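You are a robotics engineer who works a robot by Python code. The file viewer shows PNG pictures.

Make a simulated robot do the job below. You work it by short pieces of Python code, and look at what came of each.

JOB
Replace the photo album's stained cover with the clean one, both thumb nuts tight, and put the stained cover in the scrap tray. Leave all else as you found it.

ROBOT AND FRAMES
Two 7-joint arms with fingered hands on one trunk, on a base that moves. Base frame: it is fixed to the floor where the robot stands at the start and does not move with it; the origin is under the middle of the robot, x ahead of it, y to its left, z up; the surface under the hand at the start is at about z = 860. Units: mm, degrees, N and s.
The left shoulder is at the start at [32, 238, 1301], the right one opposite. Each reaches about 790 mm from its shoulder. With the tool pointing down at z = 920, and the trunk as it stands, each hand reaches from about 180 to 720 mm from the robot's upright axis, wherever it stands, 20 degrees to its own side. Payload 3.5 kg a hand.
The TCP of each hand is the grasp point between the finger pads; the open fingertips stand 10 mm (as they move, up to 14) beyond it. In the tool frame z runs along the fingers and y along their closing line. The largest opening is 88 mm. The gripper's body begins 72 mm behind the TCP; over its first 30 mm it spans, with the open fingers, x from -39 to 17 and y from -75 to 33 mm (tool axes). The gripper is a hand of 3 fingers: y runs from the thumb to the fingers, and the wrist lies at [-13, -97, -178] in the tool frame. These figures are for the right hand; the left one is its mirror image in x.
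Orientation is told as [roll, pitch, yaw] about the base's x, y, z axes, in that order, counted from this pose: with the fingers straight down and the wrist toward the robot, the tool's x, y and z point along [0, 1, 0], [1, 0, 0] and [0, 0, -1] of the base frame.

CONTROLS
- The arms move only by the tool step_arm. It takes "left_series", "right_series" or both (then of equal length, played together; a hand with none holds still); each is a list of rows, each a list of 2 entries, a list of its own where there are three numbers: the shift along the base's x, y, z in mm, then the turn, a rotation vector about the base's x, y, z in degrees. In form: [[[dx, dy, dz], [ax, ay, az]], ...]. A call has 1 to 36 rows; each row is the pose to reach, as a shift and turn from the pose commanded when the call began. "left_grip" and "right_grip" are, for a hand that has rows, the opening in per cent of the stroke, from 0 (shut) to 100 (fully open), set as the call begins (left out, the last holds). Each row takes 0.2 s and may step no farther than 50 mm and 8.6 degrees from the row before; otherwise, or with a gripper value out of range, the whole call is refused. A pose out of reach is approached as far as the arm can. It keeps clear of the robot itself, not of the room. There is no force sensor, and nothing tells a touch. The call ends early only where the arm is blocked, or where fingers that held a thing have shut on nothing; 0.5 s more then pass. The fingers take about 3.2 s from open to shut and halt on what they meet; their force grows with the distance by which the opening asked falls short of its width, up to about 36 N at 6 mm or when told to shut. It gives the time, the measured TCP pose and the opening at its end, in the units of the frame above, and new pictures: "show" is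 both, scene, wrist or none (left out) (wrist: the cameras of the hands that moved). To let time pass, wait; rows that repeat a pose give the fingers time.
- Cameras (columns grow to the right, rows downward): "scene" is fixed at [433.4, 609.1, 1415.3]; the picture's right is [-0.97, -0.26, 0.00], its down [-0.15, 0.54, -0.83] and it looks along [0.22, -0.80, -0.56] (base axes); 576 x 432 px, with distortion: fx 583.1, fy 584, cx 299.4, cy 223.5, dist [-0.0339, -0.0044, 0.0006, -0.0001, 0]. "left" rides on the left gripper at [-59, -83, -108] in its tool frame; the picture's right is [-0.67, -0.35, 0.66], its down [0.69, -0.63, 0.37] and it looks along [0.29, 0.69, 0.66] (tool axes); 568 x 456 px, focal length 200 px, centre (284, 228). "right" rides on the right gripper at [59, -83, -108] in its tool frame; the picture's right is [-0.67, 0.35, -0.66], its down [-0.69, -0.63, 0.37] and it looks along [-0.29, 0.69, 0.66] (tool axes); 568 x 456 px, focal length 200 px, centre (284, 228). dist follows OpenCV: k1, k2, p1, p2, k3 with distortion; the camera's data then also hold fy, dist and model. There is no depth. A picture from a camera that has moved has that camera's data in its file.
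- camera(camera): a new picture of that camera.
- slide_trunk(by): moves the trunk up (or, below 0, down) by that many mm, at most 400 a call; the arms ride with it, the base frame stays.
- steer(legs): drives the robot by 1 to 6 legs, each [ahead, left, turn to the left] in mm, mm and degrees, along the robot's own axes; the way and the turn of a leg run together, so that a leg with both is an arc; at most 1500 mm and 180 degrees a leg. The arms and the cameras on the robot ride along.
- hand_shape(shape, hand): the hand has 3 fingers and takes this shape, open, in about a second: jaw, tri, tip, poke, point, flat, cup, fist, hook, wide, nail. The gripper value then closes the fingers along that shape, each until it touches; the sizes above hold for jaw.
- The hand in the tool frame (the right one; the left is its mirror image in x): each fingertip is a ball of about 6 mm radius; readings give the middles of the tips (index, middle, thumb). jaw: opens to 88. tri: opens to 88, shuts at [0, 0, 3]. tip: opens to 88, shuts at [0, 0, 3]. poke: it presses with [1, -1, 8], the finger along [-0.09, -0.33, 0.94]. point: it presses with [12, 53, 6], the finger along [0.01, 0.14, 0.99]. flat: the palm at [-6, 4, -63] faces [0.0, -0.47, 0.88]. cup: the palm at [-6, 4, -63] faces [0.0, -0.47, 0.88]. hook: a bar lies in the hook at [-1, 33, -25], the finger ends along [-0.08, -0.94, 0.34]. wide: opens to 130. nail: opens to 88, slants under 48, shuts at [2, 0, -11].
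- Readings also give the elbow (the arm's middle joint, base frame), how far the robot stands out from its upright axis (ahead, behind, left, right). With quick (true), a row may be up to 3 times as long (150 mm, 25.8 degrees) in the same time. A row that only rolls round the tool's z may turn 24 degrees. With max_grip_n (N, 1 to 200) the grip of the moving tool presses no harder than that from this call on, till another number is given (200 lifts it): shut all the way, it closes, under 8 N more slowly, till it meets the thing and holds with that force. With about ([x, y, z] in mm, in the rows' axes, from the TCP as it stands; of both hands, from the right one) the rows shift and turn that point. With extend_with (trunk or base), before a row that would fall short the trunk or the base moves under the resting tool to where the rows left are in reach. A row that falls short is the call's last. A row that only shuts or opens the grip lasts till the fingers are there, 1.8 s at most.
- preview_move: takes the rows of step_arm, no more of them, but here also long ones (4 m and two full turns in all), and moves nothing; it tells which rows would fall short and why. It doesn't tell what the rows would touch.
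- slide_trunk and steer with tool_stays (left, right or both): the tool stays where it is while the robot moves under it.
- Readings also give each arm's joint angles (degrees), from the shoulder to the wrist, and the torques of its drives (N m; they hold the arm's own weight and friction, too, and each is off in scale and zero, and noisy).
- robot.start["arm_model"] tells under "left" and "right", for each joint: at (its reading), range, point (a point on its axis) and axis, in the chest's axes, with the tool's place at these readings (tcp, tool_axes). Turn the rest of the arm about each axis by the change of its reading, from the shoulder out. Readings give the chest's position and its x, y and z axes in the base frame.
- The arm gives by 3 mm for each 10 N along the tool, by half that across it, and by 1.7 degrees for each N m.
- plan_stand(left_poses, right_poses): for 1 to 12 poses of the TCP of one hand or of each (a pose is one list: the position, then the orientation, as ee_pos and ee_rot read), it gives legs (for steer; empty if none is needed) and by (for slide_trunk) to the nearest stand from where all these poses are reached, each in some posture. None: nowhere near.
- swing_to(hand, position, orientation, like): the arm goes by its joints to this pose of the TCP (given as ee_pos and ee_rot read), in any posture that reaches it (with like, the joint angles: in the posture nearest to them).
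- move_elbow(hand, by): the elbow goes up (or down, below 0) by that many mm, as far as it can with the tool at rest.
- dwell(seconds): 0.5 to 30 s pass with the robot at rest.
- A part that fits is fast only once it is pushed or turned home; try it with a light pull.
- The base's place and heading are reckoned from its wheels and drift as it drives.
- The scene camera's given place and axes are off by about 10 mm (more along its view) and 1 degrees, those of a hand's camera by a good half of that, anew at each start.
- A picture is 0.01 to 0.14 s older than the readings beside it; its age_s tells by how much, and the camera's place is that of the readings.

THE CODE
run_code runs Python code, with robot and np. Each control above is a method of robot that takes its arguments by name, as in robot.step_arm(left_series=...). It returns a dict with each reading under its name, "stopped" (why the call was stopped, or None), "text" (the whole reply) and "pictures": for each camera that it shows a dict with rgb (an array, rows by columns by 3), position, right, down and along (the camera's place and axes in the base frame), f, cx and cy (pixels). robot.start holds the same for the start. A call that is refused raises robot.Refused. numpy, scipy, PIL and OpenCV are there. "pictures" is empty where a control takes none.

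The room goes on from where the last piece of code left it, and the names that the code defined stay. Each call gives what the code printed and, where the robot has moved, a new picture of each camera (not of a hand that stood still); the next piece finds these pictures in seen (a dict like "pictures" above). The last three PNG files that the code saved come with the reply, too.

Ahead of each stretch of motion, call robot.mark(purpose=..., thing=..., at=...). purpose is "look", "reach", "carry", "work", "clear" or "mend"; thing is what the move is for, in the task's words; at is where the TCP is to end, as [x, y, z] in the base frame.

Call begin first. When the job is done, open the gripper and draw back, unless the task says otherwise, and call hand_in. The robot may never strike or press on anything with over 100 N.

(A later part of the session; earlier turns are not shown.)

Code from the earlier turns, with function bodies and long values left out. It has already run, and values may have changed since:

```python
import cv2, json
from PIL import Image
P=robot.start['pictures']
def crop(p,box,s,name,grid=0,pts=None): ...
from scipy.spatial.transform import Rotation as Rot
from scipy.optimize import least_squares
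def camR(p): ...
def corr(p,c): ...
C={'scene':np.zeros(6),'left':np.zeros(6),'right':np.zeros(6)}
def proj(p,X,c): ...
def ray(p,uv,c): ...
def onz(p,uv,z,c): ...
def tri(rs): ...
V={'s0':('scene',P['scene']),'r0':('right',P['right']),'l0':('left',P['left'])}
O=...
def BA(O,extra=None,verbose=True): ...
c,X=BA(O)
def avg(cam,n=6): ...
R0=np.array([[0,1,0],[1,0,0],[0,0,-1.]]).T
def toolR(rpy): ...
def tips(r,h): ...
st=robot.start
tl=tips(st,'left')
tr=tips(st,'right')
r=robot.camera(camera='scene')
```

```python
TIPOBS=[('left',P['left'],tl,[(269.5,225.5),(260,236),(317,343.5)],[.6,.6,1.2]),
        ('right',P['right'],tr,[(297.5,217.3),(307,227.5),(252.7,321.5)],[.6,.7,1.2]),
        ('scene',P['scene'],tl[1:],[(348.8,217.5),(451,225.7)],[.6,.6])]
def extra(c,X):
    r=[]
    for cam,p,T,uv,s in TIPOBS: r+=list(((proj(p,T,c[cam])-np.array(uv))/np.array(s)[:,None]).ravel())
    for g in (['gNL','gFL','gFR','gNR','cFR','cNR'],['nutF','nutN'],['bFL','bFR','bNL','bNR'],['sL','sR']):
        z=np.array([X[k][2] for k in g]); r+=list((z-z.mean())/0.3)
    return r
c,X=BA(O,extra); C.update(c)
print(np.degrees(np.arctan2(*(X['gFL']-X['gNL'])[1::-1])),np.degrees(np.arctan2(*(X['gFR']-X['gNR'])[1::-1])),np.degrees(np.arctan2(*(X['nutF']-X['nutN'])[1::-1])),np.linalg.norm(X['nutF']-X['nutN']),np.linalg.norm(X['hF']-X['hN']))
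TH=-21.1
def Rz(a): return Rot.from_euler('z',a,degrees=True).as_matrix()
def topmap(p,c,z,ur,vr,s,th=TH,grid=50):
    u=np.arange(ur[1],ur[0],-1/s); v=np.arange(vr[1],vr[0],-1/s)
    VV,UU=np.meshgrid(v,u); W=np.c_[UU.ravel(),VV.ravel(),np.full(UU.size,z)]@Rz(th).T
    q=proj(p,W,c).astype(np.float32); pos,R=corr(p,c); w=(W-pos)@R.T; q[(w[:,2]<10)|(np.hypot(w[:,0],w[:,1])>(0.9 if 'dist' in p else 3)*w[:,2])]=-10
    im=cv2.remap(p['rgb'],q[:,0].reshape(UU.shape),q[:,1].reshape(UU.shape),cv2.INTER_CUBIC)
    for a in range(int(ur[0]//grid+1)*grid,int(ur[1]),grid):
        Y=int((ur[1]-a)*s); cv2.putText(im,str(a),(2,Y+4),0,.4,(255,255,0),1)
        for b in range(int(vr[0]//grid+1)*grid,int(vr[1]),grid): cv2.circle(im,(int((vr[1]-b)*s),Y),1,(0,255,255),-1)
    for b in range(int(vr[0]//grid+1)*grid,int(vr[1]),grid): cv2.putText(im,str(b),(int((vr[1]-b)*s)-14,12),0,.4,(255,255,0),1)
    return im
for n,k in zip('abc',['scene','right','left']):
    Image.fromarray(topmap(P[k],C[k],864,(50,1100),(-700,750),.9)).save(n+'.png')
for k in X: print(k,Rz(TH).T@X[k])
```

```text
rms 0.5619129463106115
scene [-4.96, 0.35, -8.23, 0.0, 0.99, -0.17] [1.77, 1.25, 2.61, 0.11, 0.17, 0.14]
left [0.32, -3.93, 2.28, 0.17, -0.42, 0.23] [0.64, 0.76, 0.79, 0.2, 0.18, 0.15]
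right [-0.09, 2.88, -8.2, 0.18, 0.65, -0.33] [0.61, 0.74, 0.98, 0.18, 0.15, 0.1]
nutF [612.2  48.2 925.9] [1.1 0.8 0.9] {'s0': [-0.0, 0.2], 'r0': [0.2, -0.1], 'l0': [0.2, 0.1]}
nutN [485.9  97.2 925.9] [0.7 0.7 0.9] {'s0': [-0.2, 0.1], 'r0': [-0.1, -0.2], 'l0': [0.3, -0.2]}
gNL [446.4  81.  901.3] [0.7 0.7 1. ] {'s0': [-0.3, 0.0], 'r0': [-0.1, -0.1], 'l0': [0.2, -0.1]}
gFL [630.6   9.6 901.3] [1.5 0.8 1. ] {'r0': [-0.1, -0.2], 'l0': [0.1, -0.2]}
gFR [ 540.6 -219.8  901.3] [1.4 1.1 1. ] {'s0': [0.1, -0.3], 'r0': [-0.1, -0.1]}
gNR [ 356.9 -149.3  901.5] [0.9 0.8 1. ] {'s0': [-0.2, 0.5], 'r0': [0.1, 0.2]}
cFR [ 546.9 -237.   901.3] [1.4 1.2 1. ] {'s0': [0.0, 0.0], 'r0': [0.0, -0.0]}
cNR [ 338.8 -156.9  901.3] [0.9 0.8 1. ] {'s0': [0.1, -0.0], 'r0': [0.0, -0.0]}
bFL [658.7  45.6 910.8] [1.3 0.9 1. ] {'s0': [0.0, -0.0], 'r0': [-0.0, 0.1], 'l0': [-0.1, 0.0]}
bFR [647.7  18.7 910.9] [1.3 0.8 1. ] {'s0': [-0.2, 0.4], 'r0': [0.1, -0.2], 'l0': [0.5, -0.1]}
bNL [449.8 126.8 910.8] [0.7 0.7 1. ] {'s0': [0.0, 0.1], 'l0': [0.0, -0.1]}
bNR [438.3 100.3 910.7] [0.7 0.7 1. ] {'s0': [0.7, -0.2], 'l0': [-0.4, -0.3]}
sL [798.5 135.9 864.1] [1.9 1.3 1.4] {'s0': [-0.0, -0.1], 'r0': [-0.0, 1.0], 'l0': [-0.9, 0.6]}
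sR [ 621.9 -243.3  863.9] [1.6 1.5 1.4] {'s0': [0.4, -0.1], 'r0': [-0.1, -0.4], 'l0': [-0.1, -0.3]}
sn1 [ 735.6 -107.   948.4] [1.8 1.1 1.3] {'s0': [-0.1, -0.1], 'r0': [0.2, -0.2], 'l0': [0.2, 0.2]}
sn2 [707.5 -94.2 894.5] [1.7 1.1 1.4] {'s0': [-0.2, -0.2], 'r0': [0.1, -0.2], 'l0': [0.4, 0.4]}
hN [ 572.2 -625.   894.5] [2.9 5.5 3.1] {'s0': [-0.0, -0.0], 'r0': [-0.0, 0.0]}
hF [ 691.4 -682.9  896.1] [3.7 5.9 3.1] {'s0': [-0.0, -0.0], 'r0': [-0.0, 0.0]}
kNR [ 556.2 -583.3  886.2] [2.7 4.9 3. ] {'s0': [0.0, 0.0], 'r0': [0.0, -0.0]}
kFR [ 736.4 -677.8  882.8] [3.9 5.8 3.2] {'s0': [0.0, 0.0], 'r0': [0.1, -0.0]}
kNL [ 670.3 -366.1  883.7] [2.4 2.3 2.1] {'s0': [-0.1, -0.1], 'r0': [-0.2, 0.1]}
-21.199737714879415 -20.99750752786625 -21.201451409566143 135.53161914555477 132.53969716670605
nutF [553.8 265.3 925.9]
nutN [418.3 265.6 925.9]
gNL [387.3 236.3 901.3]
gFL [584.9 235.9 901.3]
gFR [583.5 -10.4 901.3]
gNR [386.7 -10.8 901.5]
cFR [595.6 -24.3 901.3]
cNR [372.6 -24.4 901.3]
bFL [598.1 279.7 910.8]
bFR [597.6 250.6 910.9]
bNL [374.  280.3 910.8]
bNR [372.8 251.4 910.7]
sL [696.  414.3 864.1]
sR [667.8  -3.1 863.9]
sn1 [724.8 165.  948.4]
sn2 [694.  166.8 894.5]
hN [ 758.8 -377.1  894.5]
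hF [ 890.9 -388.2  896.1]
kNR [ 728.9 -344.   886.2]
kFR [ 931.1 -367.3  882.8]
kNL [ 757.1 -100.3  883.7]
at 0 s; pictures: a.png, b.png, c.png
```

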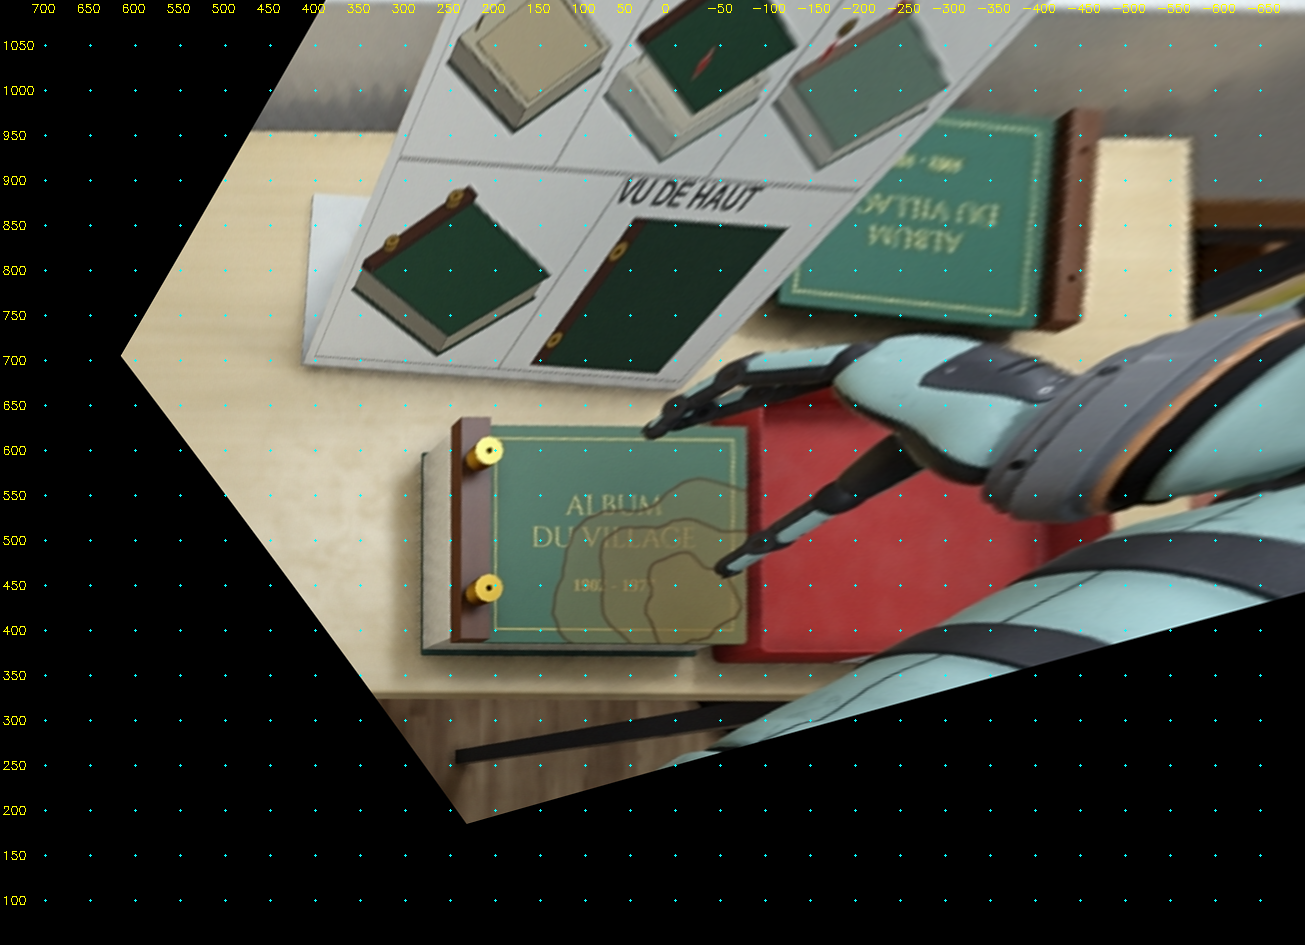

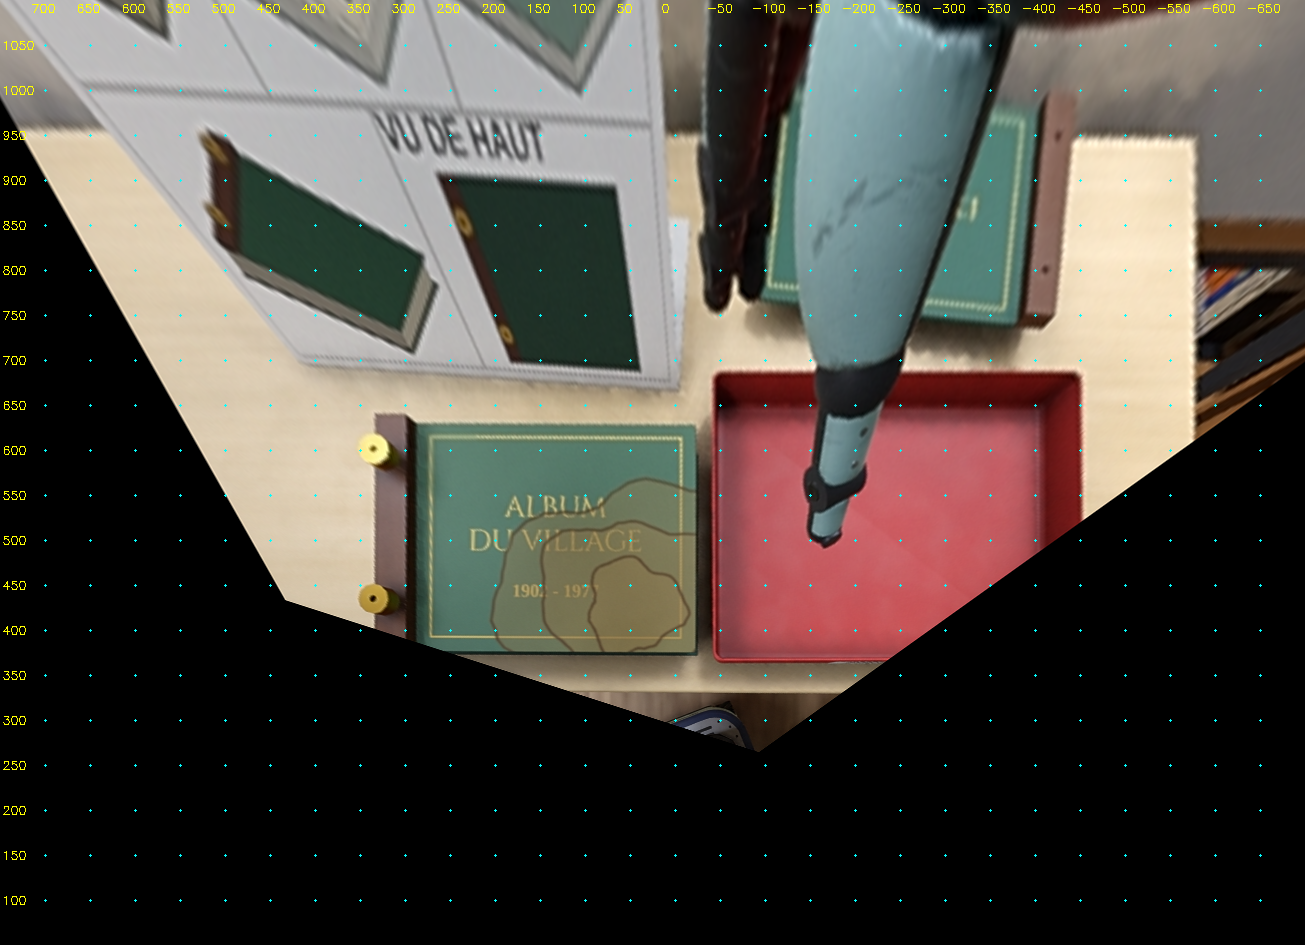

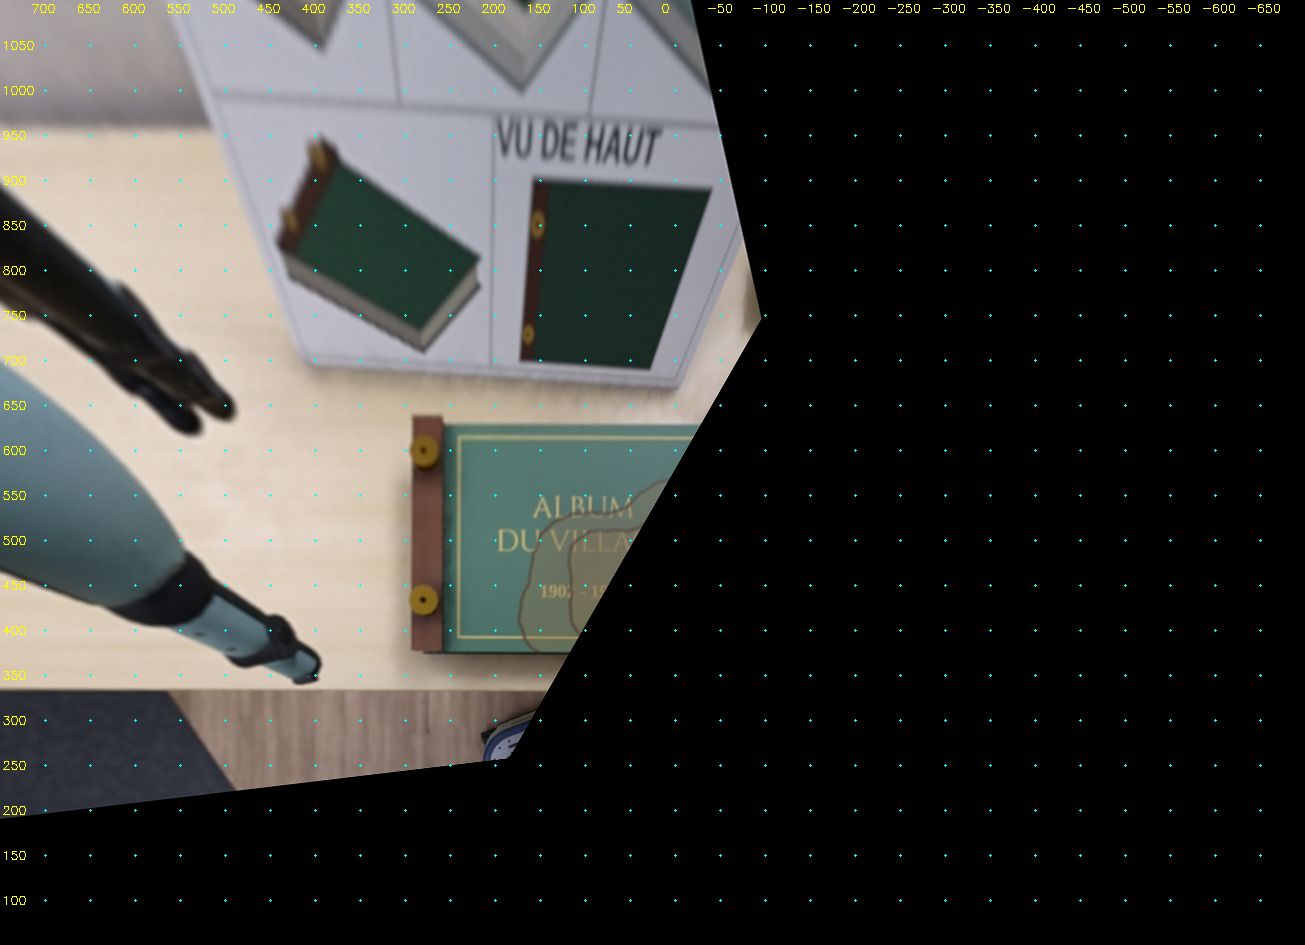

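```python
def T2B(u,v,z): return Rz(TH)@np.array([u,v,z],float)
def B2T(p): return Rz(TH).T@np.array(p,float)
def pose(u,v,z,yaw): return [float(a) for a in T2B(u,v,z)]+[0,0,float(yaw+TH)]
def ps(**k):
    try:
        r=robot.plan_stand(**k); return r['text']
    except Exception as e: return repr(e)
print('clean -95',ps(right_poses=[pose(825,-383,895,-95)]))
print('clean 85',ps(right_poses=[pose(825,-383,895,85)]))
print('clean -95 + album 90',ps(right_poses=[pose(825,-383,895,-95),pose(486,265,912,90)]))
print('album 90',ps(right_poses=[pose(486,265,912,90),pose(505,-80,880,90)]))
print('L clean -95',ps(left_poses=[pose(825,-383,895,-95)]))
print('L clean -95 album 90',ps(left_poses=[pose(825,-383,895,-95),pose(486,265,912,90)]))
print('L clean 85 album -90',ps(left_poses=[pose(825,-383,895,85),pose(486,265,912,-90)]))
for y in range(-180,180,30): print(y,ps(left_poses=[pose(554,265,922,y)]).replace('\n',' '),'|',ps(left_poses=[pose(418,265,922,y)]).replace('\n',' '))
# sign top, panel top, tray rim
for nm,a,b in [('signTR',(870/3.5+19.5,42/3.5+29.5),(388,147)),('tray FL',(408/4+269.5,503/4+59.5),(705/4+99.5,196/4+179.5))]:
    Xx,e=tri([ray(P['scene'],a,C['scene']),ray(P['right'],b,C['right'])]); print(nm,B2T(Xx),np.array(e))
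sa=avg('scene',10); ra=avg('right',10)
crop(sa,(280,0,480,180),6,'a.png',20); crop(ra,(280,200,420,380),6,'b.png',20)
```

```text
clean -95 legs: [[150.0, -150.0, 0.0]]
by: -200.0
clean 85 legs: [[75.0, -375.0, 0.0]]
by: -200.0
clean -95 + album 90 legs: [[150.0, -75.0, 0.0], [0.0, 0.0, 15.0]]
by: -200.0
album 90 legs: [[75.0, 0.0, 0.0]]
by: -100.0
L clean -95 legs: [[75.0, -225.0, 0.0], [0.0, 0.0, -90.0]]
by: -200.0
L clean -95 album 90 legs: [[75.0, -225.0, 0.0], [0.0, 0.0, -90.0]]
by: -200.0
L clean 85 album -90 legs: [[75.0, -225.0, 0.0], [0.0, 0.0, -90.0]]
by: -200.0
-180 legs: [[150.0, -150.0, 0.0]] by: -200.0 | legs: [[75.0, -75.0, 0.0]] by: -100.0
-150 legs: [[150.0, -150.0, 0.0]] by: -200.0 | legs: [[150.0, 0.0, 0.0]] by: 0.0
-120 legs: [[150.0, -75.0, 0.0]] by: -200.0 | legs: [[75.0, 0.0, 0.0]] by: -100.0
-90 legs: [[150.0, -75.0, 0.0]] by: -100.0 | legs: [[75.0, 0.0, 0.0]] by: 0.0
-60 legs: [[75.0, 0.0, 0.0]] by: -200.0 | legs: [] by: -100.0
-30 legs: [[75.0, 0.0, 0.0]] by: -100.0 | legs: [] by: 0.0
0 legs: [] by: -200.0 | legs: [] by: 0.0
30 legs: [] by: -200.0 | legs: [] by: 0.0
60 legs: [[150.0, 0.0, 0.0]] by: 0.0 | legs: [] by: 0.0
90 legs: [[150.0, 0.0, 0.0]] by: -100.0 | legs: [] by: -100.0
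120 legs: [[150.0, -75.0, 0.0]] by: -100.0 | legs: [] by: -200.0
150 legs: [[150.0, -75.0, 0.0]] by: -200.0 | legs: [[150.0, 0.0, 0.0]] by: 0.0
signTR [ 818.7  -16.5 1122. ] [1.4 1.4]
tray FL [624.9 -43.2 907.6] [10.1 10.1]
at 0 s; pictures: scene, a.png, b.png
```

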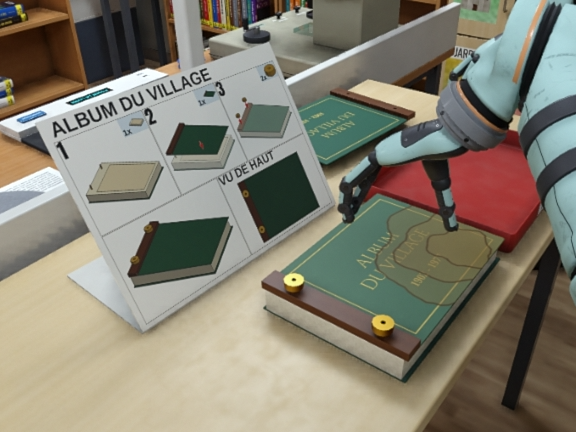

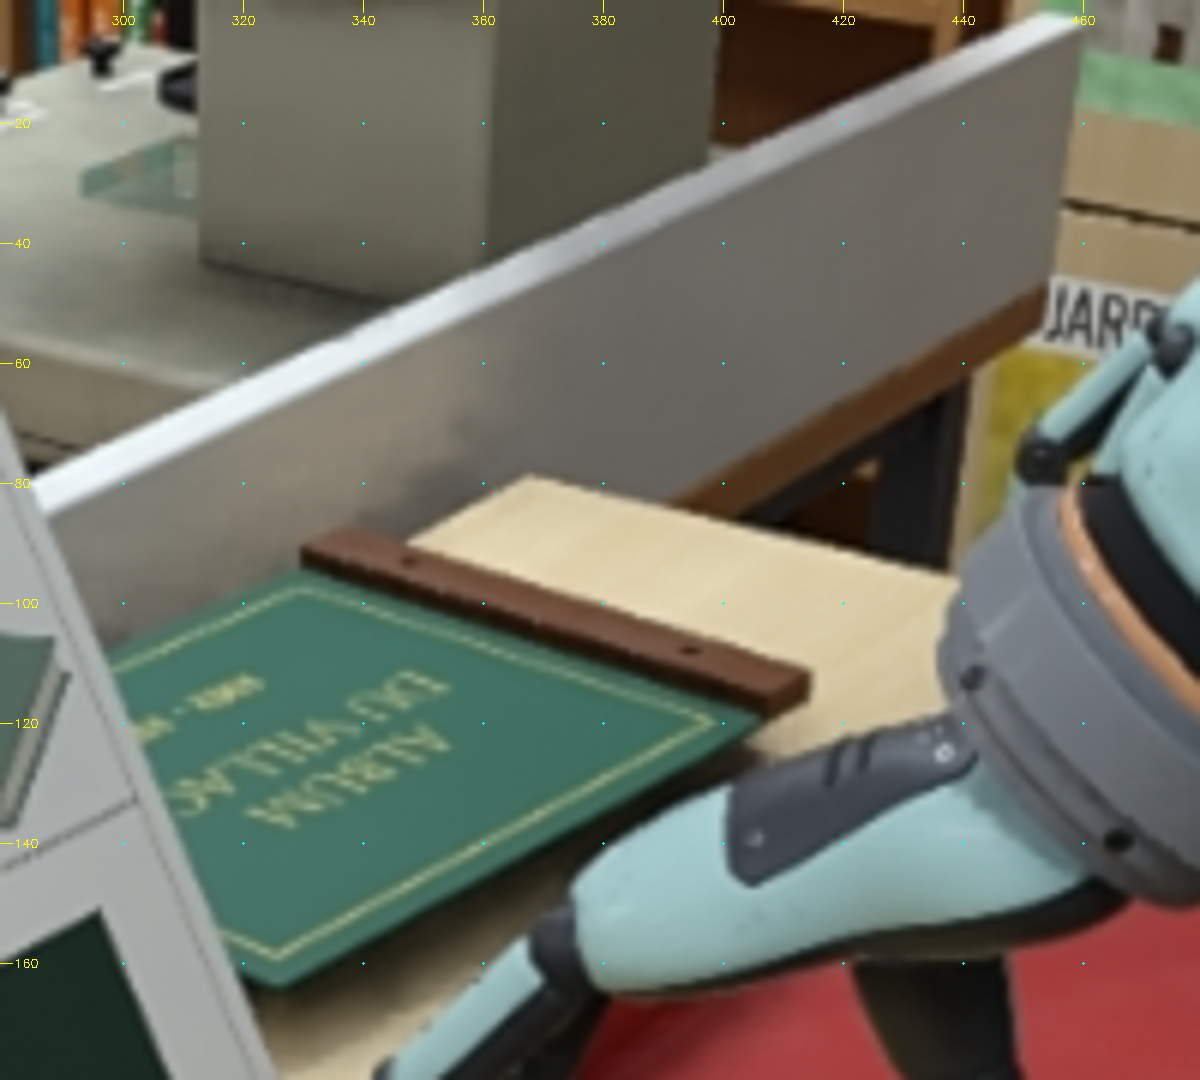

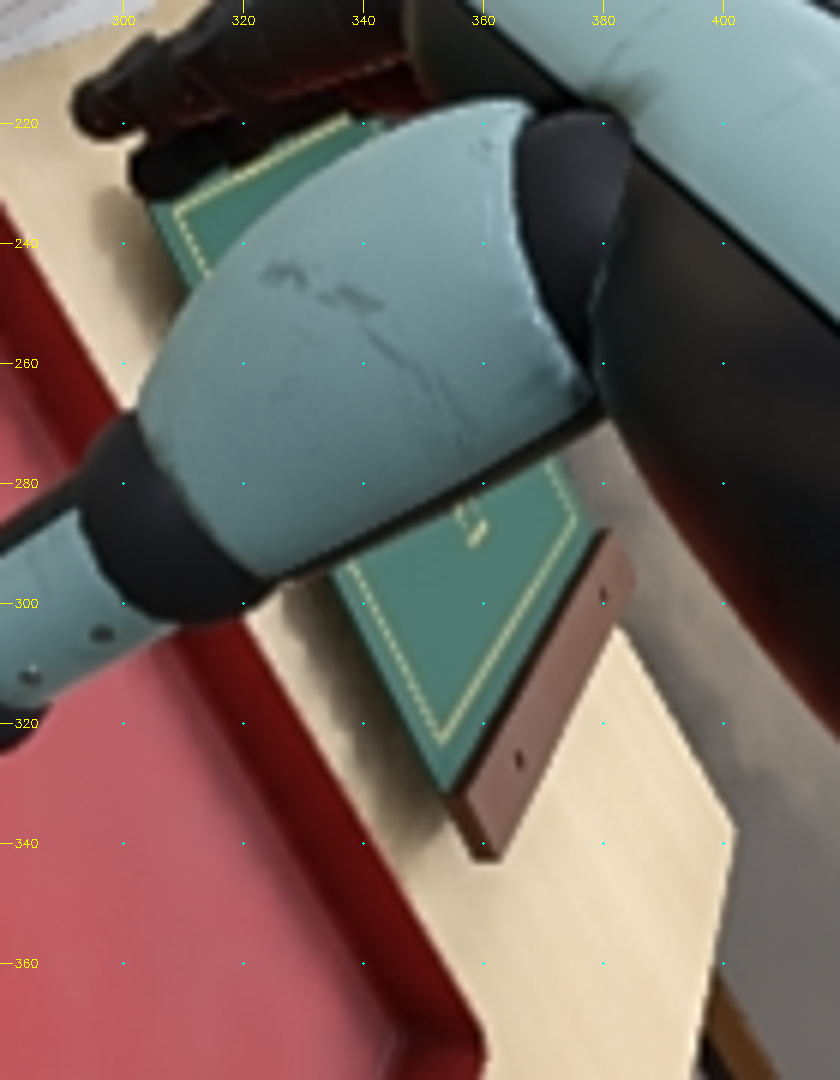

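```python
AM=robot.start['arm_model']
def rodr(a,t):
    K=np.array([[0,-a[2],a[1]],[a[2],0,-a[0]],[-a[1],a[0],0]]); return np.eye(3)+np.sin(t)*K+(1-np.cos(t))*K@K
def fk(h,q):
    m=AM[h]; R=np.eye(3); t=np.zeros(3); pts=[];ax=[]
    for i in range(7):
        a=np.array(m['axis'][i]); a/=np.linalg.norm(a); p=np.array(m['point'][i])
        pts.append(R@p+t); ax.append(R@a)
        Ri=rodr(a,np.radians(q[i]-m['at'][i])); t=t+R@(p-Ri@p); R=R@Ri
    return R@np.array(m['tcp'])+t, R@np.array(m['tool_axes']).T, np.array(pts), np.array(ax)
def ik(h,q0,pos,R,chest,qpref=None,it=60):
    cp,cR=chest; pos=cR.T@(pos-cp); R=cR.T@R; q=np.array(q0,float); rg=np.array(AM[h]['range'])
    for k in range(it):
        p,Rt,pts,ax=fk(h,q); e=np.r_[(pos-p)/200,Rot.from_matrix(R@Rt.T).as_rotvec()]
        J=np.vstack([np.cross(ax,p-pts).T/200,ax.T])
        Ji=J.T@np.linalg.inv(J@J.T+2e-3*np.eye(6))
        x=(2*q-rg.sum(1))/(rg[:,1]-rg[:,0]); g=-0.1*x**7
        dq=Ji@e+((np.eye(7)-Ji@J)@g if k<8 else 0)
        q=np.clip(q+np.degrees(np.clip(dq,-.2,.2)),rg[:,0]+1,rg[:,1]-1)
        if k>=8 and np.linalg.norm(e)<1e-3: break
    return q,np.linalg.norm(e)*200,cp+pts@cR.T
def chestat(u,v,hd,dz):
    R=Rz(hd); return T2B(u,v,0)+R@np.array([-22.6,1,1294.9+dz]), R@np.array(st['chest axes']).T
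def follow(h,q,p0,y0,p1,y1,chest):
    n=int(max(np.linalg.norm(p1-p0)/40,abs(y1-y0)/10))+1; out=[]
    for s in np.linspace(0,1,n+1)[1:]:
        q,e,pts=ik(h,q,p0+(p1-p0)*s,toolR([0,0,y0+(y1-y0)*s]),chest); out.append((q,e,pts))
    return out
def test(u,v,hd,dz,verbose=True):
    ch=chestat(u,v,hd,dz)
    print('== stand',u,v,hd,dz,'base',T2B(u,v,0))
    for h,seq in [('right',[(486,265,960,90),(486,265,910,90),(505,-85,900,90),(750,-300,960,0),(825,-383,930,-95),(825,-383,893,-95),(825,-383,950,-95),(720,-250,970,0),(520,0,970,70),(486,265,940,90)]),
                  ('left',[(554,265,922,0)]+[(554,265,922,y) for y in (-60,-90,-120,-60,0,60,90,120,150)]+[(418,265,922,y) for y in (0,-60,-90,-120,-60,0,60,90,120,150)])]:
        q=np.array(AM[h]['at']); p=ch[0]+ch[1]@fk(h,q)[0]; y=hd
        for s in seq:
            p1=T2B(*s[:3]); o=follow(h,q,p,y,p1,s[3]+TH,ch); q,e,pts=o[-1]; p=p1;y=s[3]+TH
            print(h,s,q.round(0),'err %.0f/%.0f'%(e,max(a[1] for a in o)),'elb',B2T(pts[3]).round(0))
test(150,0,0,-120)
r=robot.preview_move(left_series=[[[0,0,-100],[0,0,60]]]); print(r)
```

```text
== stand 150 0 0 -120 base [139.9 -54.    0. ]
right (486, 265, 960, 90) [  54.    4.  -39.   93.   76. -102.   31.] err 0/0 elb [ 476.  -86. 1006.]
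right (486, 265, 910, 90) [ 50.   5. -43.  90.  71. -93.  25.] err 0/0 elb [468. -99. 988.]
right (505, -85, 900, 90) [  7.  58. -15. 134.  99. -84.   2.] err 0/0 elb [ 392. -432. 1014.]
right (750, -300, 960, 0) [ 11.  71.  -0. 103.  76. -86.  63.] err 0/0 elb [ 411. -458. 1084.]
right (825, -383, 930, -95) [  52.   52.  -22.   43.   67. -130.  147.] err 0/0 elb [ 535. -316. 1099.]
right (825, -383, 893, -95) [  52.   50.  -25.   39.   62. -122.  143.] err 0/0 elb [ 535. -307. 1088.]
right (825, -383, 950, -95) [  53.   52.  -18.   45.   66. -135.  148.] err 0/0 elb [ 536. -315. 1102.]
right (720, -250, 970, 0) [ 14.  74.  -6. 113.  77. -92.  77.] err 0/0 elb [ 419. -458. 1098.]
right (520, 0, 970, 70) [ 35.  56. -31. 137.  88. -93.  50.] err 0/0 elb [ 488. -364. 1048.]
right (486, 265, 940, 90) [ 60.  12. -52.  92.  78. -86.  32.] err 0/0 elb [ 510. -108. 1039.]
left (554, 265, 922, 0) [ 46.  40. -44. 112.  67. -95.  71.] err 0/0 elb [ 239.  451. 1031.]
left (554, 265, 922, -60) [ 51.  42. -43.  92. 109. -83. -11.] err 0/0 elb [ 252.  459. 1058.]
left (554, 265, 922, -90) [  57.   36.  -43.   76.  129. -104.  -36.] err 0/0 elb [ 290.  432. 1067.]
left (554, 265, 922, -120) [  66.   28.  -49.   60.  146. -128.  -53.] err 0/0 elb [ 331.  396. 1089.]
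left (554, 265, 922, -60) [ 49.  40. -39.  92. 108. -87. -10.] err 0/0 elb [ 251.  452. 1046.]
left (554, 265, 922, 0) [ 46.  41. -45. 112.  67. -94.  71.] err 0/0 elb [ 239.  453. 1034.]
left (554, 265, 922, 60) [  64.   32.  -63.  103.   92. -143.  165.] err 0/0 elb [ 316.  412. 1081.]
left (554, 265, 922, 90) [ 118.   17. -131.   89.  127.  -80.  171.] err 0/5 elb [ 376.  277. 1308.]
left (554, 265, 922, 120) [ 120.    5. -146.   72.  163.  -85.  171.] err 15/15 elb [ 385.  218. 1295.]
left (554, 265, 922, 150) [  70.  -22. -114.    3.  156. -163.  171.] err 295/295 elb [ 342.  140. 1038.]
left (418, 265, 922, 0) [ -65.  -22. -146.    3. -163.  163. -171.] err 1029/1146 elb [ -77.  -17. 1062.]
left (418, 265, 922, -60) [ -65.  -22. -146.    3. -163.  163. -171.] err 1031/1031 elb [ -77.  -17. 1062.]
left (418, 265, 922, -90) [ -65.  -22. -146.    3. -163.  163. -171.] err 1034/1034 elb [ -77.  -17. 1062.]
left (418, 265, 922, -120) [ -65.  -22. -146.    3. -163.  163. -171.] err 1039/1039 elb [ -77.  -17. 1062.]
left (418, 265, 922, -60) [ -65.  -22. -146.    3. -163.  163. -171.] err 1031/1038 elb [ -77.  -17. 1062.]
left (418, 265, 922, 0) [ -65.  -22. -146.    3. -163.  163. -171.] err 1029/1030 elb [ -77.  -17. 1062.]
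left (418, 265, 922, 60) [ -65.  -22. -146.    3. -163.  163. -171.] err 1035/1035 elb [ -77.  -17. 1062.]
left (418, 265, 922, 90) [ -65.  -22. -146.    3. -163.  163. -171.] err 1041/1041 elb [ -77.  -17. 1062.]
left (418, 265, 922, 120) [ -65.  -22. -146.    3. -163.  163. -171.] err 1047/1047 elb [ -77.  -17. 1062.]
left (418, 265, 922, 150) [ -65.  -22. -146.    3. -163.  163. -171.] err 1054/1054 elb [ -77.  -17. 1062.]
{'stopped': None, 'text': 'every row is in reach\nleft fingertips at the last pose, as now bent (base frame): [[503.0, 164.0, 995.0], [491.0, 172.0, 994.0], [449.0, 81.0, 996.0]]', 'every row is in reach': '', 'left fingertips at the last pose, as now bent (base frame)': [[503.0, 164.0, 995.0], [491.0, 172.0, 994.0], [449.0, 81.0, 996.0]], 'pictures': {}}
at 0 s; pictures: scene
```

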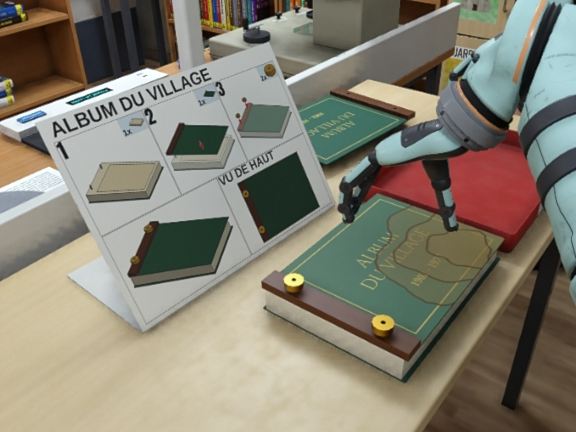

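```python
la=avg('left',10)
LAST=dict(robot.start)
CMD={}
def sync(r=None,hs=('left','right')):
    r=r or LAST
    for h in hs: CMD[h]=(np.array(r[h+'_ee_pos'],float),toolR(r[h+'_ee_rot']))
sync()
def TR(yaw,rx=0,ry=0):  # tool pointing down, yaw in table axes, small tilts about tool x / y
    return Rz(yaw+TH)@R0@Rot.from_rotvec(np.radians([rx,ry,0])).as_matrix()
def path(h,wps,n=None,v=35,w=7.5,ease=True):
    ps=[CMD[h][0]]+[np.array(a[0],float) for a in wps]; Rs=[CMD[h][1]]+[a[1] for a in wps]
    rv=[Rot.from_matrix(Rs[i+1]@Rs[i].T).as_rotvec() for i in range(len(wps))]
    L=np.array([max(np.linalg.norm(ps[i+1]-ps[i])/v,np.degrees(np.linalg.norm(rv[i]))/w,1e-3) for i in range(len(wps))])
    need=int(np.ceil(L.sum()+(1 if ease and L.sum()>2 else 0)))
    if n is None: return need
    wt=np.ones(n)
    if ease and n>3: wt[0]=wt[-1]=.5
    S=np.cumsum(wt)/wt.sum()*L.sum(); cl=np.r_[0,np.cumsum(L)]; out=[]
    for s in S:
        i=min(np.searchsorted(cl,s-1e-9)-1,len(wps)-1); t=(s-cl[i])/L[i]
        out.append((ps[i]+(ps[i+1]-ps[i])*t,Rot.from_rotvec(rv[i]*t).as_matrix()@Rs[i]))
    return out
def rows(h,poses):
    p0,R0_=CMD[h]; o=[]; prev=np.zeros(3)
    for p,R in poses:
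        a=Rot.from_matrix(R@R0_.T).as_rotvec(); n=np.linalg.norm(a)
        if n>1e-6:
            b=a/n*(n-2*np.pi)
            if np.linalg.norm(b-prev)<np.linalg.norm(a-prev): a=b
        prev=a; o.append([[float(x) for x in p-p0],[float(x) for x in np.degrees(a)]])
    return o
def rep(r,hs=('left','right')):
    print('t',r['time_s'],'stopped',r['stopped'])
    for h in hs:
        rp=np.array(r[h+'_ee_rot'])-[0,0,TH]
        print(' ',h,'T',B2T(r[h+'_ee_pos']),'rot',rp,'d',B2T(np.array(r[h+'_ee_pos'])-CMD[h][0]),'gap',r[h+'_finger_gap'],'tips',r[h+'_fingertips'],'\n     q',r[h+'_joint angles'],'tq',r[h+'_joint torques'],'elb',B2T(r[h+'_elbow']).round(0))
LOG=[]
def go(left=None,right=None,n=None,v=35,w=7.5,prev=False,ease=True,quiet=False,**k):
    global LAST
    W={h:x for h,x in (('left',left),('right',right)) if x is not None}
    n=max([n or 1]+[path(h,x,None,v,w,ease) for h,x in W.items()])
    PS={h:path(h,x,n,v,w,ease) for h,x in W.items()}
    a={h+'_series':rows(h,PS[h]) for h in W}
    if prev:
        t=robot.preview_move(**a)['text']; print(n,'rows:',t.split('\n')[0] if 'every row' in t else t); return 'every row' in t
    r=robot.step_arm(**a,**k); LAST=r; LOG.append({x:y for x,y in r.items() if x!='pictures'})
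    for h in W: CMD[h]=PS[h][-1]
    if not quiet or r['stopped']: rep(r,list(W))
    if r['stopped']: print(r['text']); raise RuntimeError('stopped')
    return r
def mark(purpose,thing,at): robot.mark(purpose=purpose,thing=thing,at=[round(float(a),1) for a in at])
go(left=[(T2B(404,265,1105),TR(-100))],right=[(T2B(370,-30,1130),TR(80))],prev=True)
ch=chestat(2.6,1,0,0)
for h,p,y in (('left',T2B(404,265,1105),-100),('right',T2B(370,-30,1130),80)):
    q,e,pts=follow(h,AM[h]['at'],CMD[h][0],0,p,y+TH,ch)[-1]; print(q,e,B2T(pts[3]))
```

```text
18 rows: every row is in reach
[  63.9   35.2  -41.    74.8  141.7 -119.   -32.3] 0.024437128256492042 [ 162.4  429.  1217.8]
[  28.3   44.    -9.   137.1  112.1 -118.4   43.9] 0.019460069322646847 [ 320.4 -338.6 1118.3]
at 0 s; pictures: scene
```

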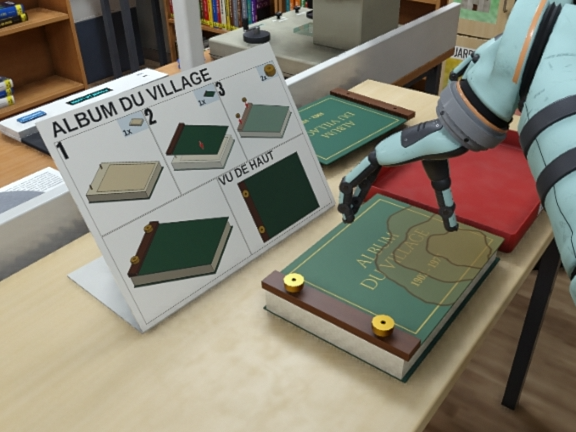

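```python
mark('reach','far thumb nut',T2B(404,265,1105))
r=go(left=[(T2B(404,265,1105),TR(-100))],right=[(T2B(370,-30,1130),TR(80))],left_grip=55,right_grip=55)
print(r['text'])
r1=r; s1=avg('scene'); l1=avg('left'); rr1=avg('right')
```

```text
t 4.8 stopped None
  left T [ 402.4  263.9 1106. ] rot [   0.1    0.1 -100. ] d [-1.6 -1.1  1. ] gap 47.4 tips [[-5.2, 29.5, 2.5], [9.1, 29.3, 2.7], [-0.2, -31.4, 1.7]] 
     q [62.5, 34.1, -37.3, 76.1, 141.3, -122.5, -29.1] tq [14.17, 3.36, 5.61, 3.07, 0.28, 0.34, -0.13] elb [ 160.  426. 1209.]
  right T [ 367.6  -30.1 1131.8] rot [ 0.1  0.2 80.2] d [-2.4 -0.1  1.8] gap 47.4 tips [[4.8, 30.2, 2.3], [-9.5, 30.0, 3.2], [-0.6, -30.3, 2.9]] 
     q [28.0, 34.1, -3.9, 137.8, 119.6, -136.0, 52.5] tq [9.9, 4.27, 2.52, 2.07, 0.05, 0.2, 0.0] elb [ 310. -300. 1086.]
time_s: 4.8
left_ee_pos: [470.4, 101.3, 1106.0]
left_ee_rot: [0.1, 0.1, -121.1]
left_finger_gap: 47.4
left_shape: jaw
left_fingertips: [[-5.2, 29.5, 2.5], [9.1, 29.3, 2.7], [-0.2, -31.4, 1.7]]
left_joint angles: [62.5, 34.1, -37.3, 76.1, 141.3, -122.5, -29.1]
left_joint torques: [14.17, 3.36, 5.61, 3.07, 0.28, 0.34, -0.13]
left_elbow: [302.7, 339.4, 1208.9]
right_ee_pos: [332.1, -160.4, 1131.8]
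right_ee_rot: [0.1, 0.2, 59.1]
right_finger_gap: 47.4
right_shape: jaw
right_fingertips: [[4.8, 30.2, 2.3], [-9.5, 30.0, 3.2], [-0.6, -30.3, 2.9]]
right_joint angles: [28.0, 34.1, -3.9, 137.8, 119.6, -136.0, 52.5]
right_joint torques: [9.9, 4.27, 2.52, 2.07, 0.05, 0.2, 0.0]
right_elbow: [181.1, -391.6, 1086.5]
left joints allow a turn about the tool's z of: [30.0, -160.0]
right joints allow a turn about the tool's z of: [20.0, -90.0]
trunk travel left (down, up): [-368.0, 86.0]
robot x, y, heading: [2.8, 0.1, -0.0]
stands out: [582.0, 230.0, 417.0, 463.0]
chest position: [-20.8, -0.1, 1293.4]
chest axes: [[0.9997, 0.0, -0.0236], [0.0, 1.0, 0.0003], [0.0236, -0.0003, 0.9997]]
at 5 s; pictures: scene, right, left
```

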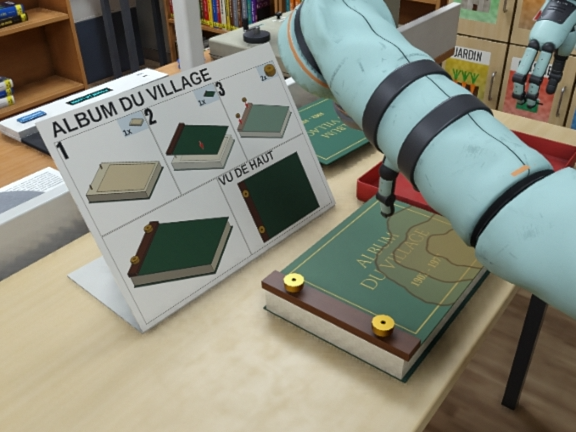

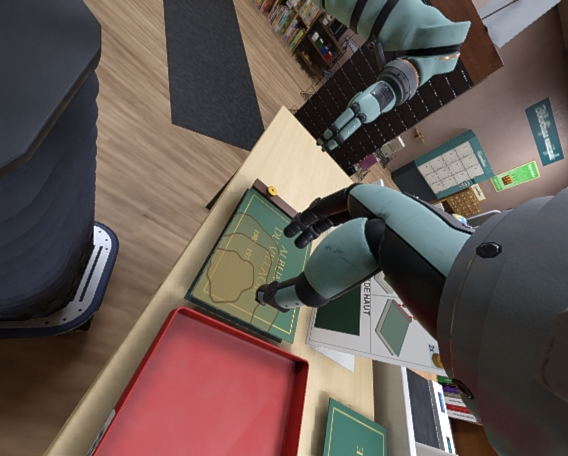

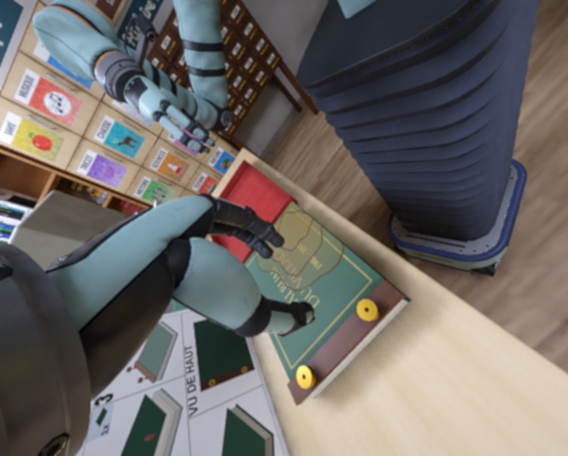

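```python
def boxpts(xf,xb,yw,z):
    t=np.linspace(0,1,9)
    return np.r_[np.c_[xf+0*t,-yw+2*yw*t,z+0*t],np.c_[xb+(xf-xb)*t,yw+0*t,z+0*t],np.c_[xb+(xf-xb)*t,-yw+0*t,z+0*t]]
def bright(p,g=.55):
    q=dict(p); q['rgb']=(255*(p['rgb']/255.)**g).astype(np.uint8); return q
crop(bright(l1),(270,0,568,300),3.5,'a.png',20); crop(bright(rr1),(0,0,220,360),3.2,'b.png',20)
for nm,p,cam,uvs in (('l',l1,'left',[(298,77),(320,110),(350,152),(375,190),(395,218),(540,3),(520,110),(500,200)]),('r',rr1,'right',[(102,50),(98,100),(97,160),(94,220),(90,280),(60,313),(0,326)])):
    for uv in uvs:
        o,d=ray(p,uv,C[cam]); print(nm,uv,o,'az %.1f el %.1f'%(np.degrees(np.arctan2(d[1],d[0])),np.degrees(np.arcsin(d[2]))))
```

```text
l (298, 77) [ 459.8  200.7 1214.3] az -134.8 el -20.4
l (320, 110) [ 459.8  200.7 1214.3] az -134.6 el -29.0
l (350, 152) [ 459.8  200.7 1214.3] az -134.7 el -41.6
l (375, 190) [ 459.8  200.7 1214.3] az -134.1 el -53.2
l (395, 218) [ 459.8  200.7 1214.3] az -134.2 el -61.8
l (540, 3) [ 459.8  200.7 1214.3] az -175.8 el -33.5
l (520, 110) [ 459.8  200.7 1214.3] az -175.6 el -47.5
l (500, 200) [ 459.8  200.7 1214.3] az -174.4 el -63.1
r (102, 50) [ 235.7 -208.4 1244.9] az 104.3 el -35.4
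r (98, 100) [ 235.7 -208.4 1244.9] az 104.7 el -43.6
r (97, 160) [ 235.7 -208.4 1244.9] az 104.6 el -54.8
r (94, 220) [ 235.7 -208.4 1244.9] az 105.1 el -67.0
r (90, 280) [ 235.7 -208.4 1244.9] az 107.5 el -79.3
r (60, 313) [ 235.7 -208.4 1244.9] az 143.9 el -83.1
r (0, 326) [ 235.7 -208.4 1244.9] az 169.7 el -78.2
at 5 s; pictures: a.png, b.png
```

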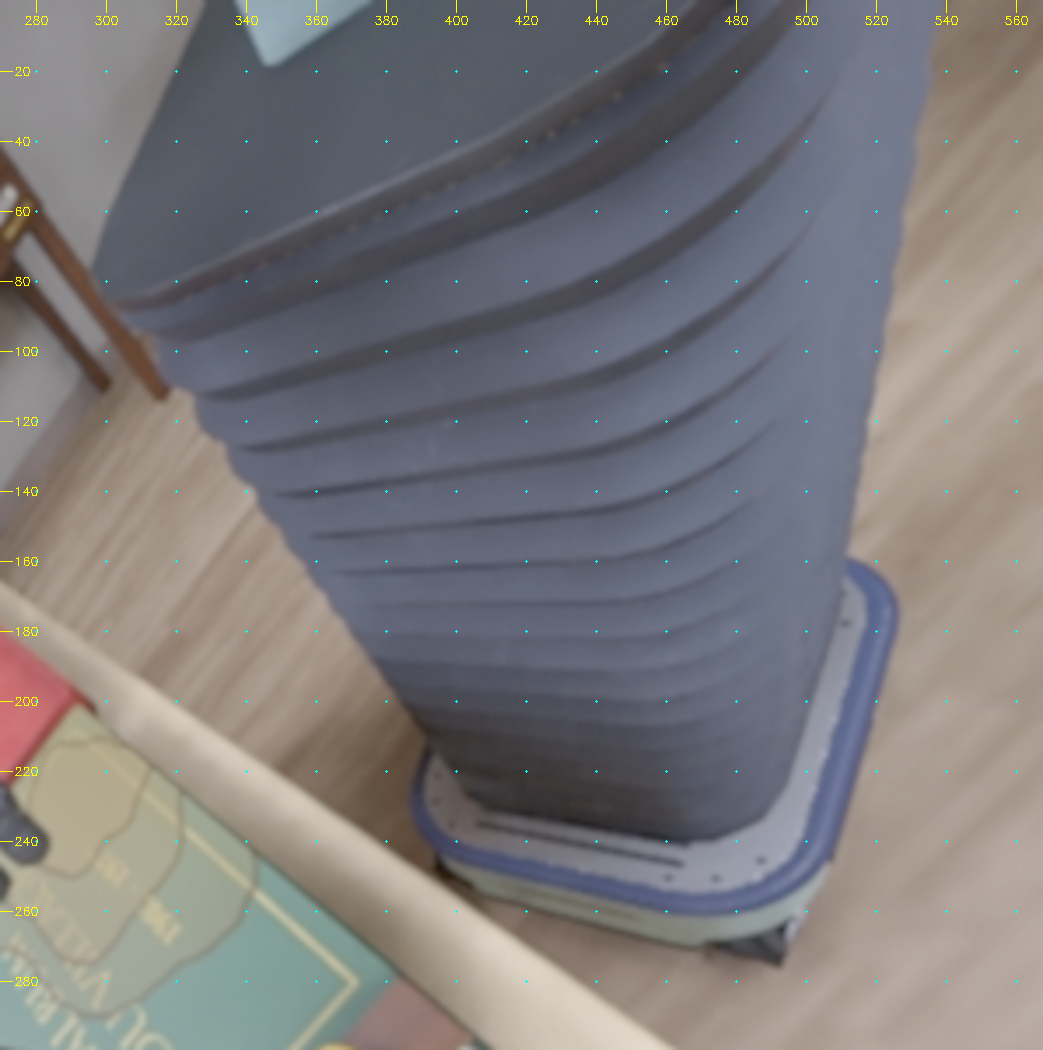

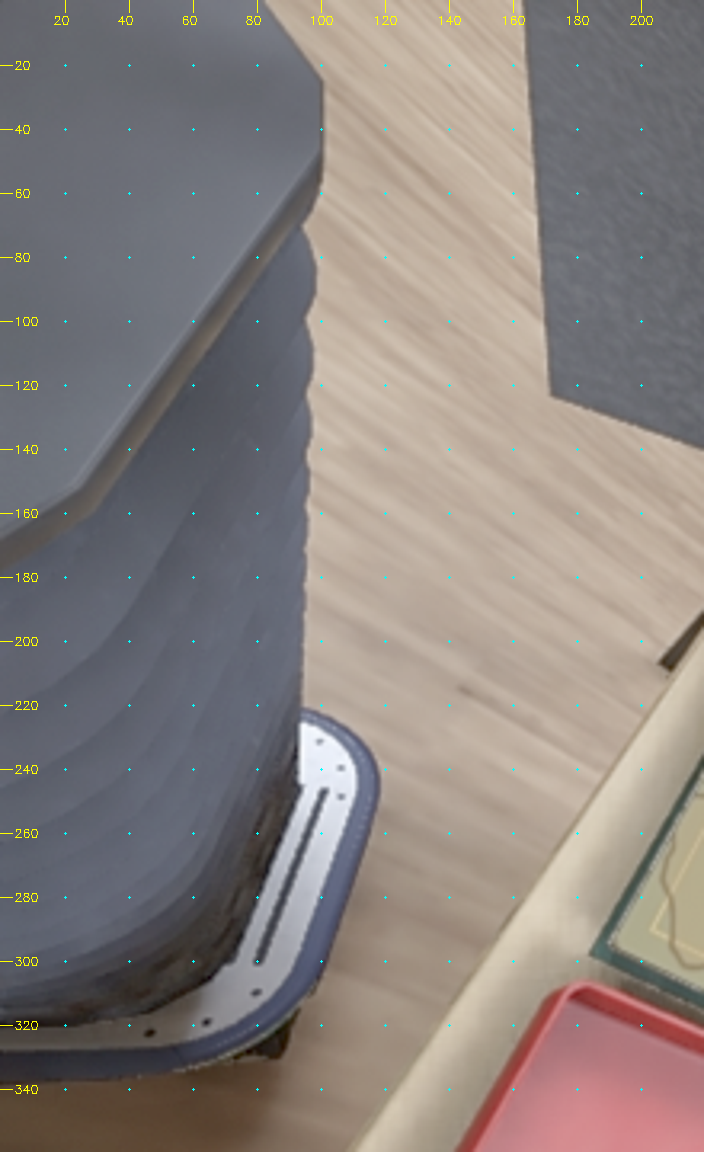

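```python
def fromstand(S,u,v,z,yaw):
    su,sv,hd,dz=S
    p=Rz(-hd)@(T2B(u,v,z)-T2B(su,sv,dz))+[2.8,0.1,0]
    return (p,TR(yaw-hd))
def pv(h,wps):
    out=[]; save=CMD[h]
    for wp in wps:
        out+=path(h,[wp],path(h,[wp],None,150,40,False),150,40,False); CMD[h]=wp
    CMD[h]=save
    t=robot.preview_move(**{h+'_series':rows(h,out)})['text']; return '%d rows: '%len(out)+(t.split('\n')[0] if 'every row' in t else t[:420].replace('\n',' | '))
for S in [(120,-30,8,-120),(120,-30,5,-120),(120,-20,3,-130),(120,-20,0,-130),(120,0,10,-120)]:
    print('==',S)
    print(' R',pv('right',[fromstand(S,*a) for a in [(486,265,910,90),(505,-85,900,90),(750,-300,960,0),(825,-383,930,-95),(825,-383,890,-95),(825,-383,940,-95),(720,-250,960,0),(486,265,940,90)]]))
    for y0,y1 in ((-90,60),(-105,70),(-115,80)):
        print(' L',y0,y1,pv('left',[fromstand(S,*a) for a in [(554,265,920,y0),(554,265,920,0),(554,265,920,y1),(418,265,920,y1),(418,265,920,0),(418,265,920,y0)]]))
```

```text
== (120, -30, 8, -120)
 R 20 rows: every row is in reach
 L -90 60 12 rows: every row is in reach
 L -105 70 12 rows: left hand would fall short: row 8 (row 8: the arm would meet the robot's body; short by 0.0 mm and 32.0 degrees; another posture of the arm reaches the last pose; with extend_with the robot looks for a place from which the rows are in reach) | left fingertips at the last pose, as now bent (base frame): [[381.0, 94.0, 1038.0], [391.0, 85.0, 1038.0], [427.0, 135.0, 1039.0]]
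 L -115 80 14 rows: left hand would fall short: row 1 (row 1: the arm is stretched; short by 6.0 mm and 1.0 degrees; another posture of the arm reaches the last pose; with extend_with the robot looks for a place from which the rows are in reach) | left fingertips at the last pose, as now bent (base frame): [[378.0, 99.0, 1038.0], [386.0, 88.0, 1038.0], [430.0, 131.0, 1039.0]]
== (120, -30, 5, -120)
 R 21 rows: every row is in reach
 L -90 60 12 rows: every row is in reach
 L -105 70 12 rows: left hand would fall short: row 8 (row 8: joint 3, 7 at its end (1 is at the shoulder); short by 2.0 mm and 35.0 degrees; another posture of the arm reaches the last pose; with extend_with the robot looks for a place from which the rows are in reach) | left fingertips at the last pose, as now bent (base frame): [[375.0, 114.0, 1038.0], [386.0, 105.0, 1038.0], [419.0, 157.0, 1039.0]]
 L -115 80 14 rows: left hand would fall short: row 8, 9, 10, 11, 12, 13, 14 (row 8: the arm would meet the robot's body; short by 4.0 mm and 0.0 degrees; another posture of the arm reaches the last pose; with extend_with the robot looks for a place from which the rows are in reach) | left fingertips at the last pose, as now bent (base frame): [[372.0, 119.0, 1038.0], [381.0, 108.0, 1038.0], [423.0, 153.0, 1039.0]]
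== (120, -20, 3, -130)
 R 21 rows: every row is in reach
 L -90 60 12 rows: left hand would fall short: row 7 (row 7: the arm would meet the robot's body; short by 18.0 mm and 0.0 degrees; another posture of the arm reaches the last pose; with extend_with the robot looks for a place from which the rows are in reach) | left fingertips at the last pose, as now bent (base frame): [[373.0, 113.0, 1048.0], [386.0, 107.0, 1048.0], [402.0, 167.0, 1049.0]]
 L -105 70 12 rows: left hand would fall short: row 8 (row 8: joint 3, 7 at its end (1 is at the shoulder); short by 2.0 mm and 35.0 degrees; another posture of the arm reaches the last pose; with extend_with the robot looks for a place from which the rows are in reach) | left fingertips at the last pose, as now bent (base frame): [[367.0, 118.0, 1048.0], [378.0, 109.0, 1048.0], [409.0, 162.0, 1049.0]]
 L -115 80 14 rows: left hand would fall short: row 8, 9, 10, 11, 12, 13, 14 (row 8: the arm would meet the robot's body; short by 4.0 mm and 0.0 degrees; another posture of the arm reaches the last pose; with extend_with the robot looks for a place from which the rows are in reach) | left fingertips at the last pose, as now bent (base frame): [[364.0, 122.0, 1048.0], [373.0, 112.0, 1048.0], [413.0, 159.0, 1049.0]]
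== (120, -20, 0, -130)
 R 21 rows: right hand would fall short: row 13 (row 13: the arm is stretched; short by 22.0 mm and 0.0 degrees; another posture of the arm reaches the last pose; with extend_with the robot looks for a place from which the rows are in reach) | right fingertips at the last pose, as now bent (base frame): [[451.0, 164.0, 1068.0], [465.0, 159.0, 1068.0], [434.0, 105.0, 1068.0]]
 L -90 60 12 rows: left hand would fall short: row 7 (row 7: the arm would meet the robot's body; short by 24.0 mm and 0.0 degrees; another posture of the arm reaches the last pose; with extend_with the robot looks for a place from which the rows are in reach) | left fingertips at the last pose, as now bent (base frame): [[366.0, 132.0, 1048.0], [379.0, 127.0, 1048.0], [393.0, 187.0, 1049.0]]
 L -105 70 12 rows: left hand would fall short: row 7, 8 (row 7: joint 3, 7 at its end (1 is at the shoulder); short by 19.0 mm and 0.0 degrees; another posture of the arm reaches the last pose; with extend_with the robot looks for a place from which the rows are in reach) | left fingertips at the last pose, as now bent (base frame): [[360.0, 137.0, 1048.0], [371.0, 129.0, 1048.0], [400.0, 183.0, 1049.0]]
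 L -115 80 12 rows: left hand would fall short: row 7, 8 (row 7: joint 3, 7 at its end (1 is at the shoulder); short by 12.0 mm and 0.0 degrees; another posture of the arm reaches the last pose; with extend_with the robot looks for a place from which the rows are in reach) | left fingertips at the last pose, as now bent (base frame): [[357.0, 141.0, 1048.0], [366.0, 131.0, 1048.0], [404.0, 180.0, 1049.0]]
== (120, 0, 10, -120)
 R 20 rows: every row is in reach
 L -90 60 12 rows: every row is in reach
 L -105 70 12 rows: every row is in reach
 L -115 80 12 rows: left hand would fall short: row 1, 7 (row 1: the arm is stretched; short by 8.0 mm and 2.0 degrees; another posture of the arm reaches the last pose; with extend_with the robot looks for a place from which the rows are in reach) | left fingertips at the last pose, as now bent (base frame): [[365.0, 60.0, 1038.0], [373.0, 49.0, 1038.0], [419.0, 90.0, 1039.0]]
at 5 s; pictures: scene
```

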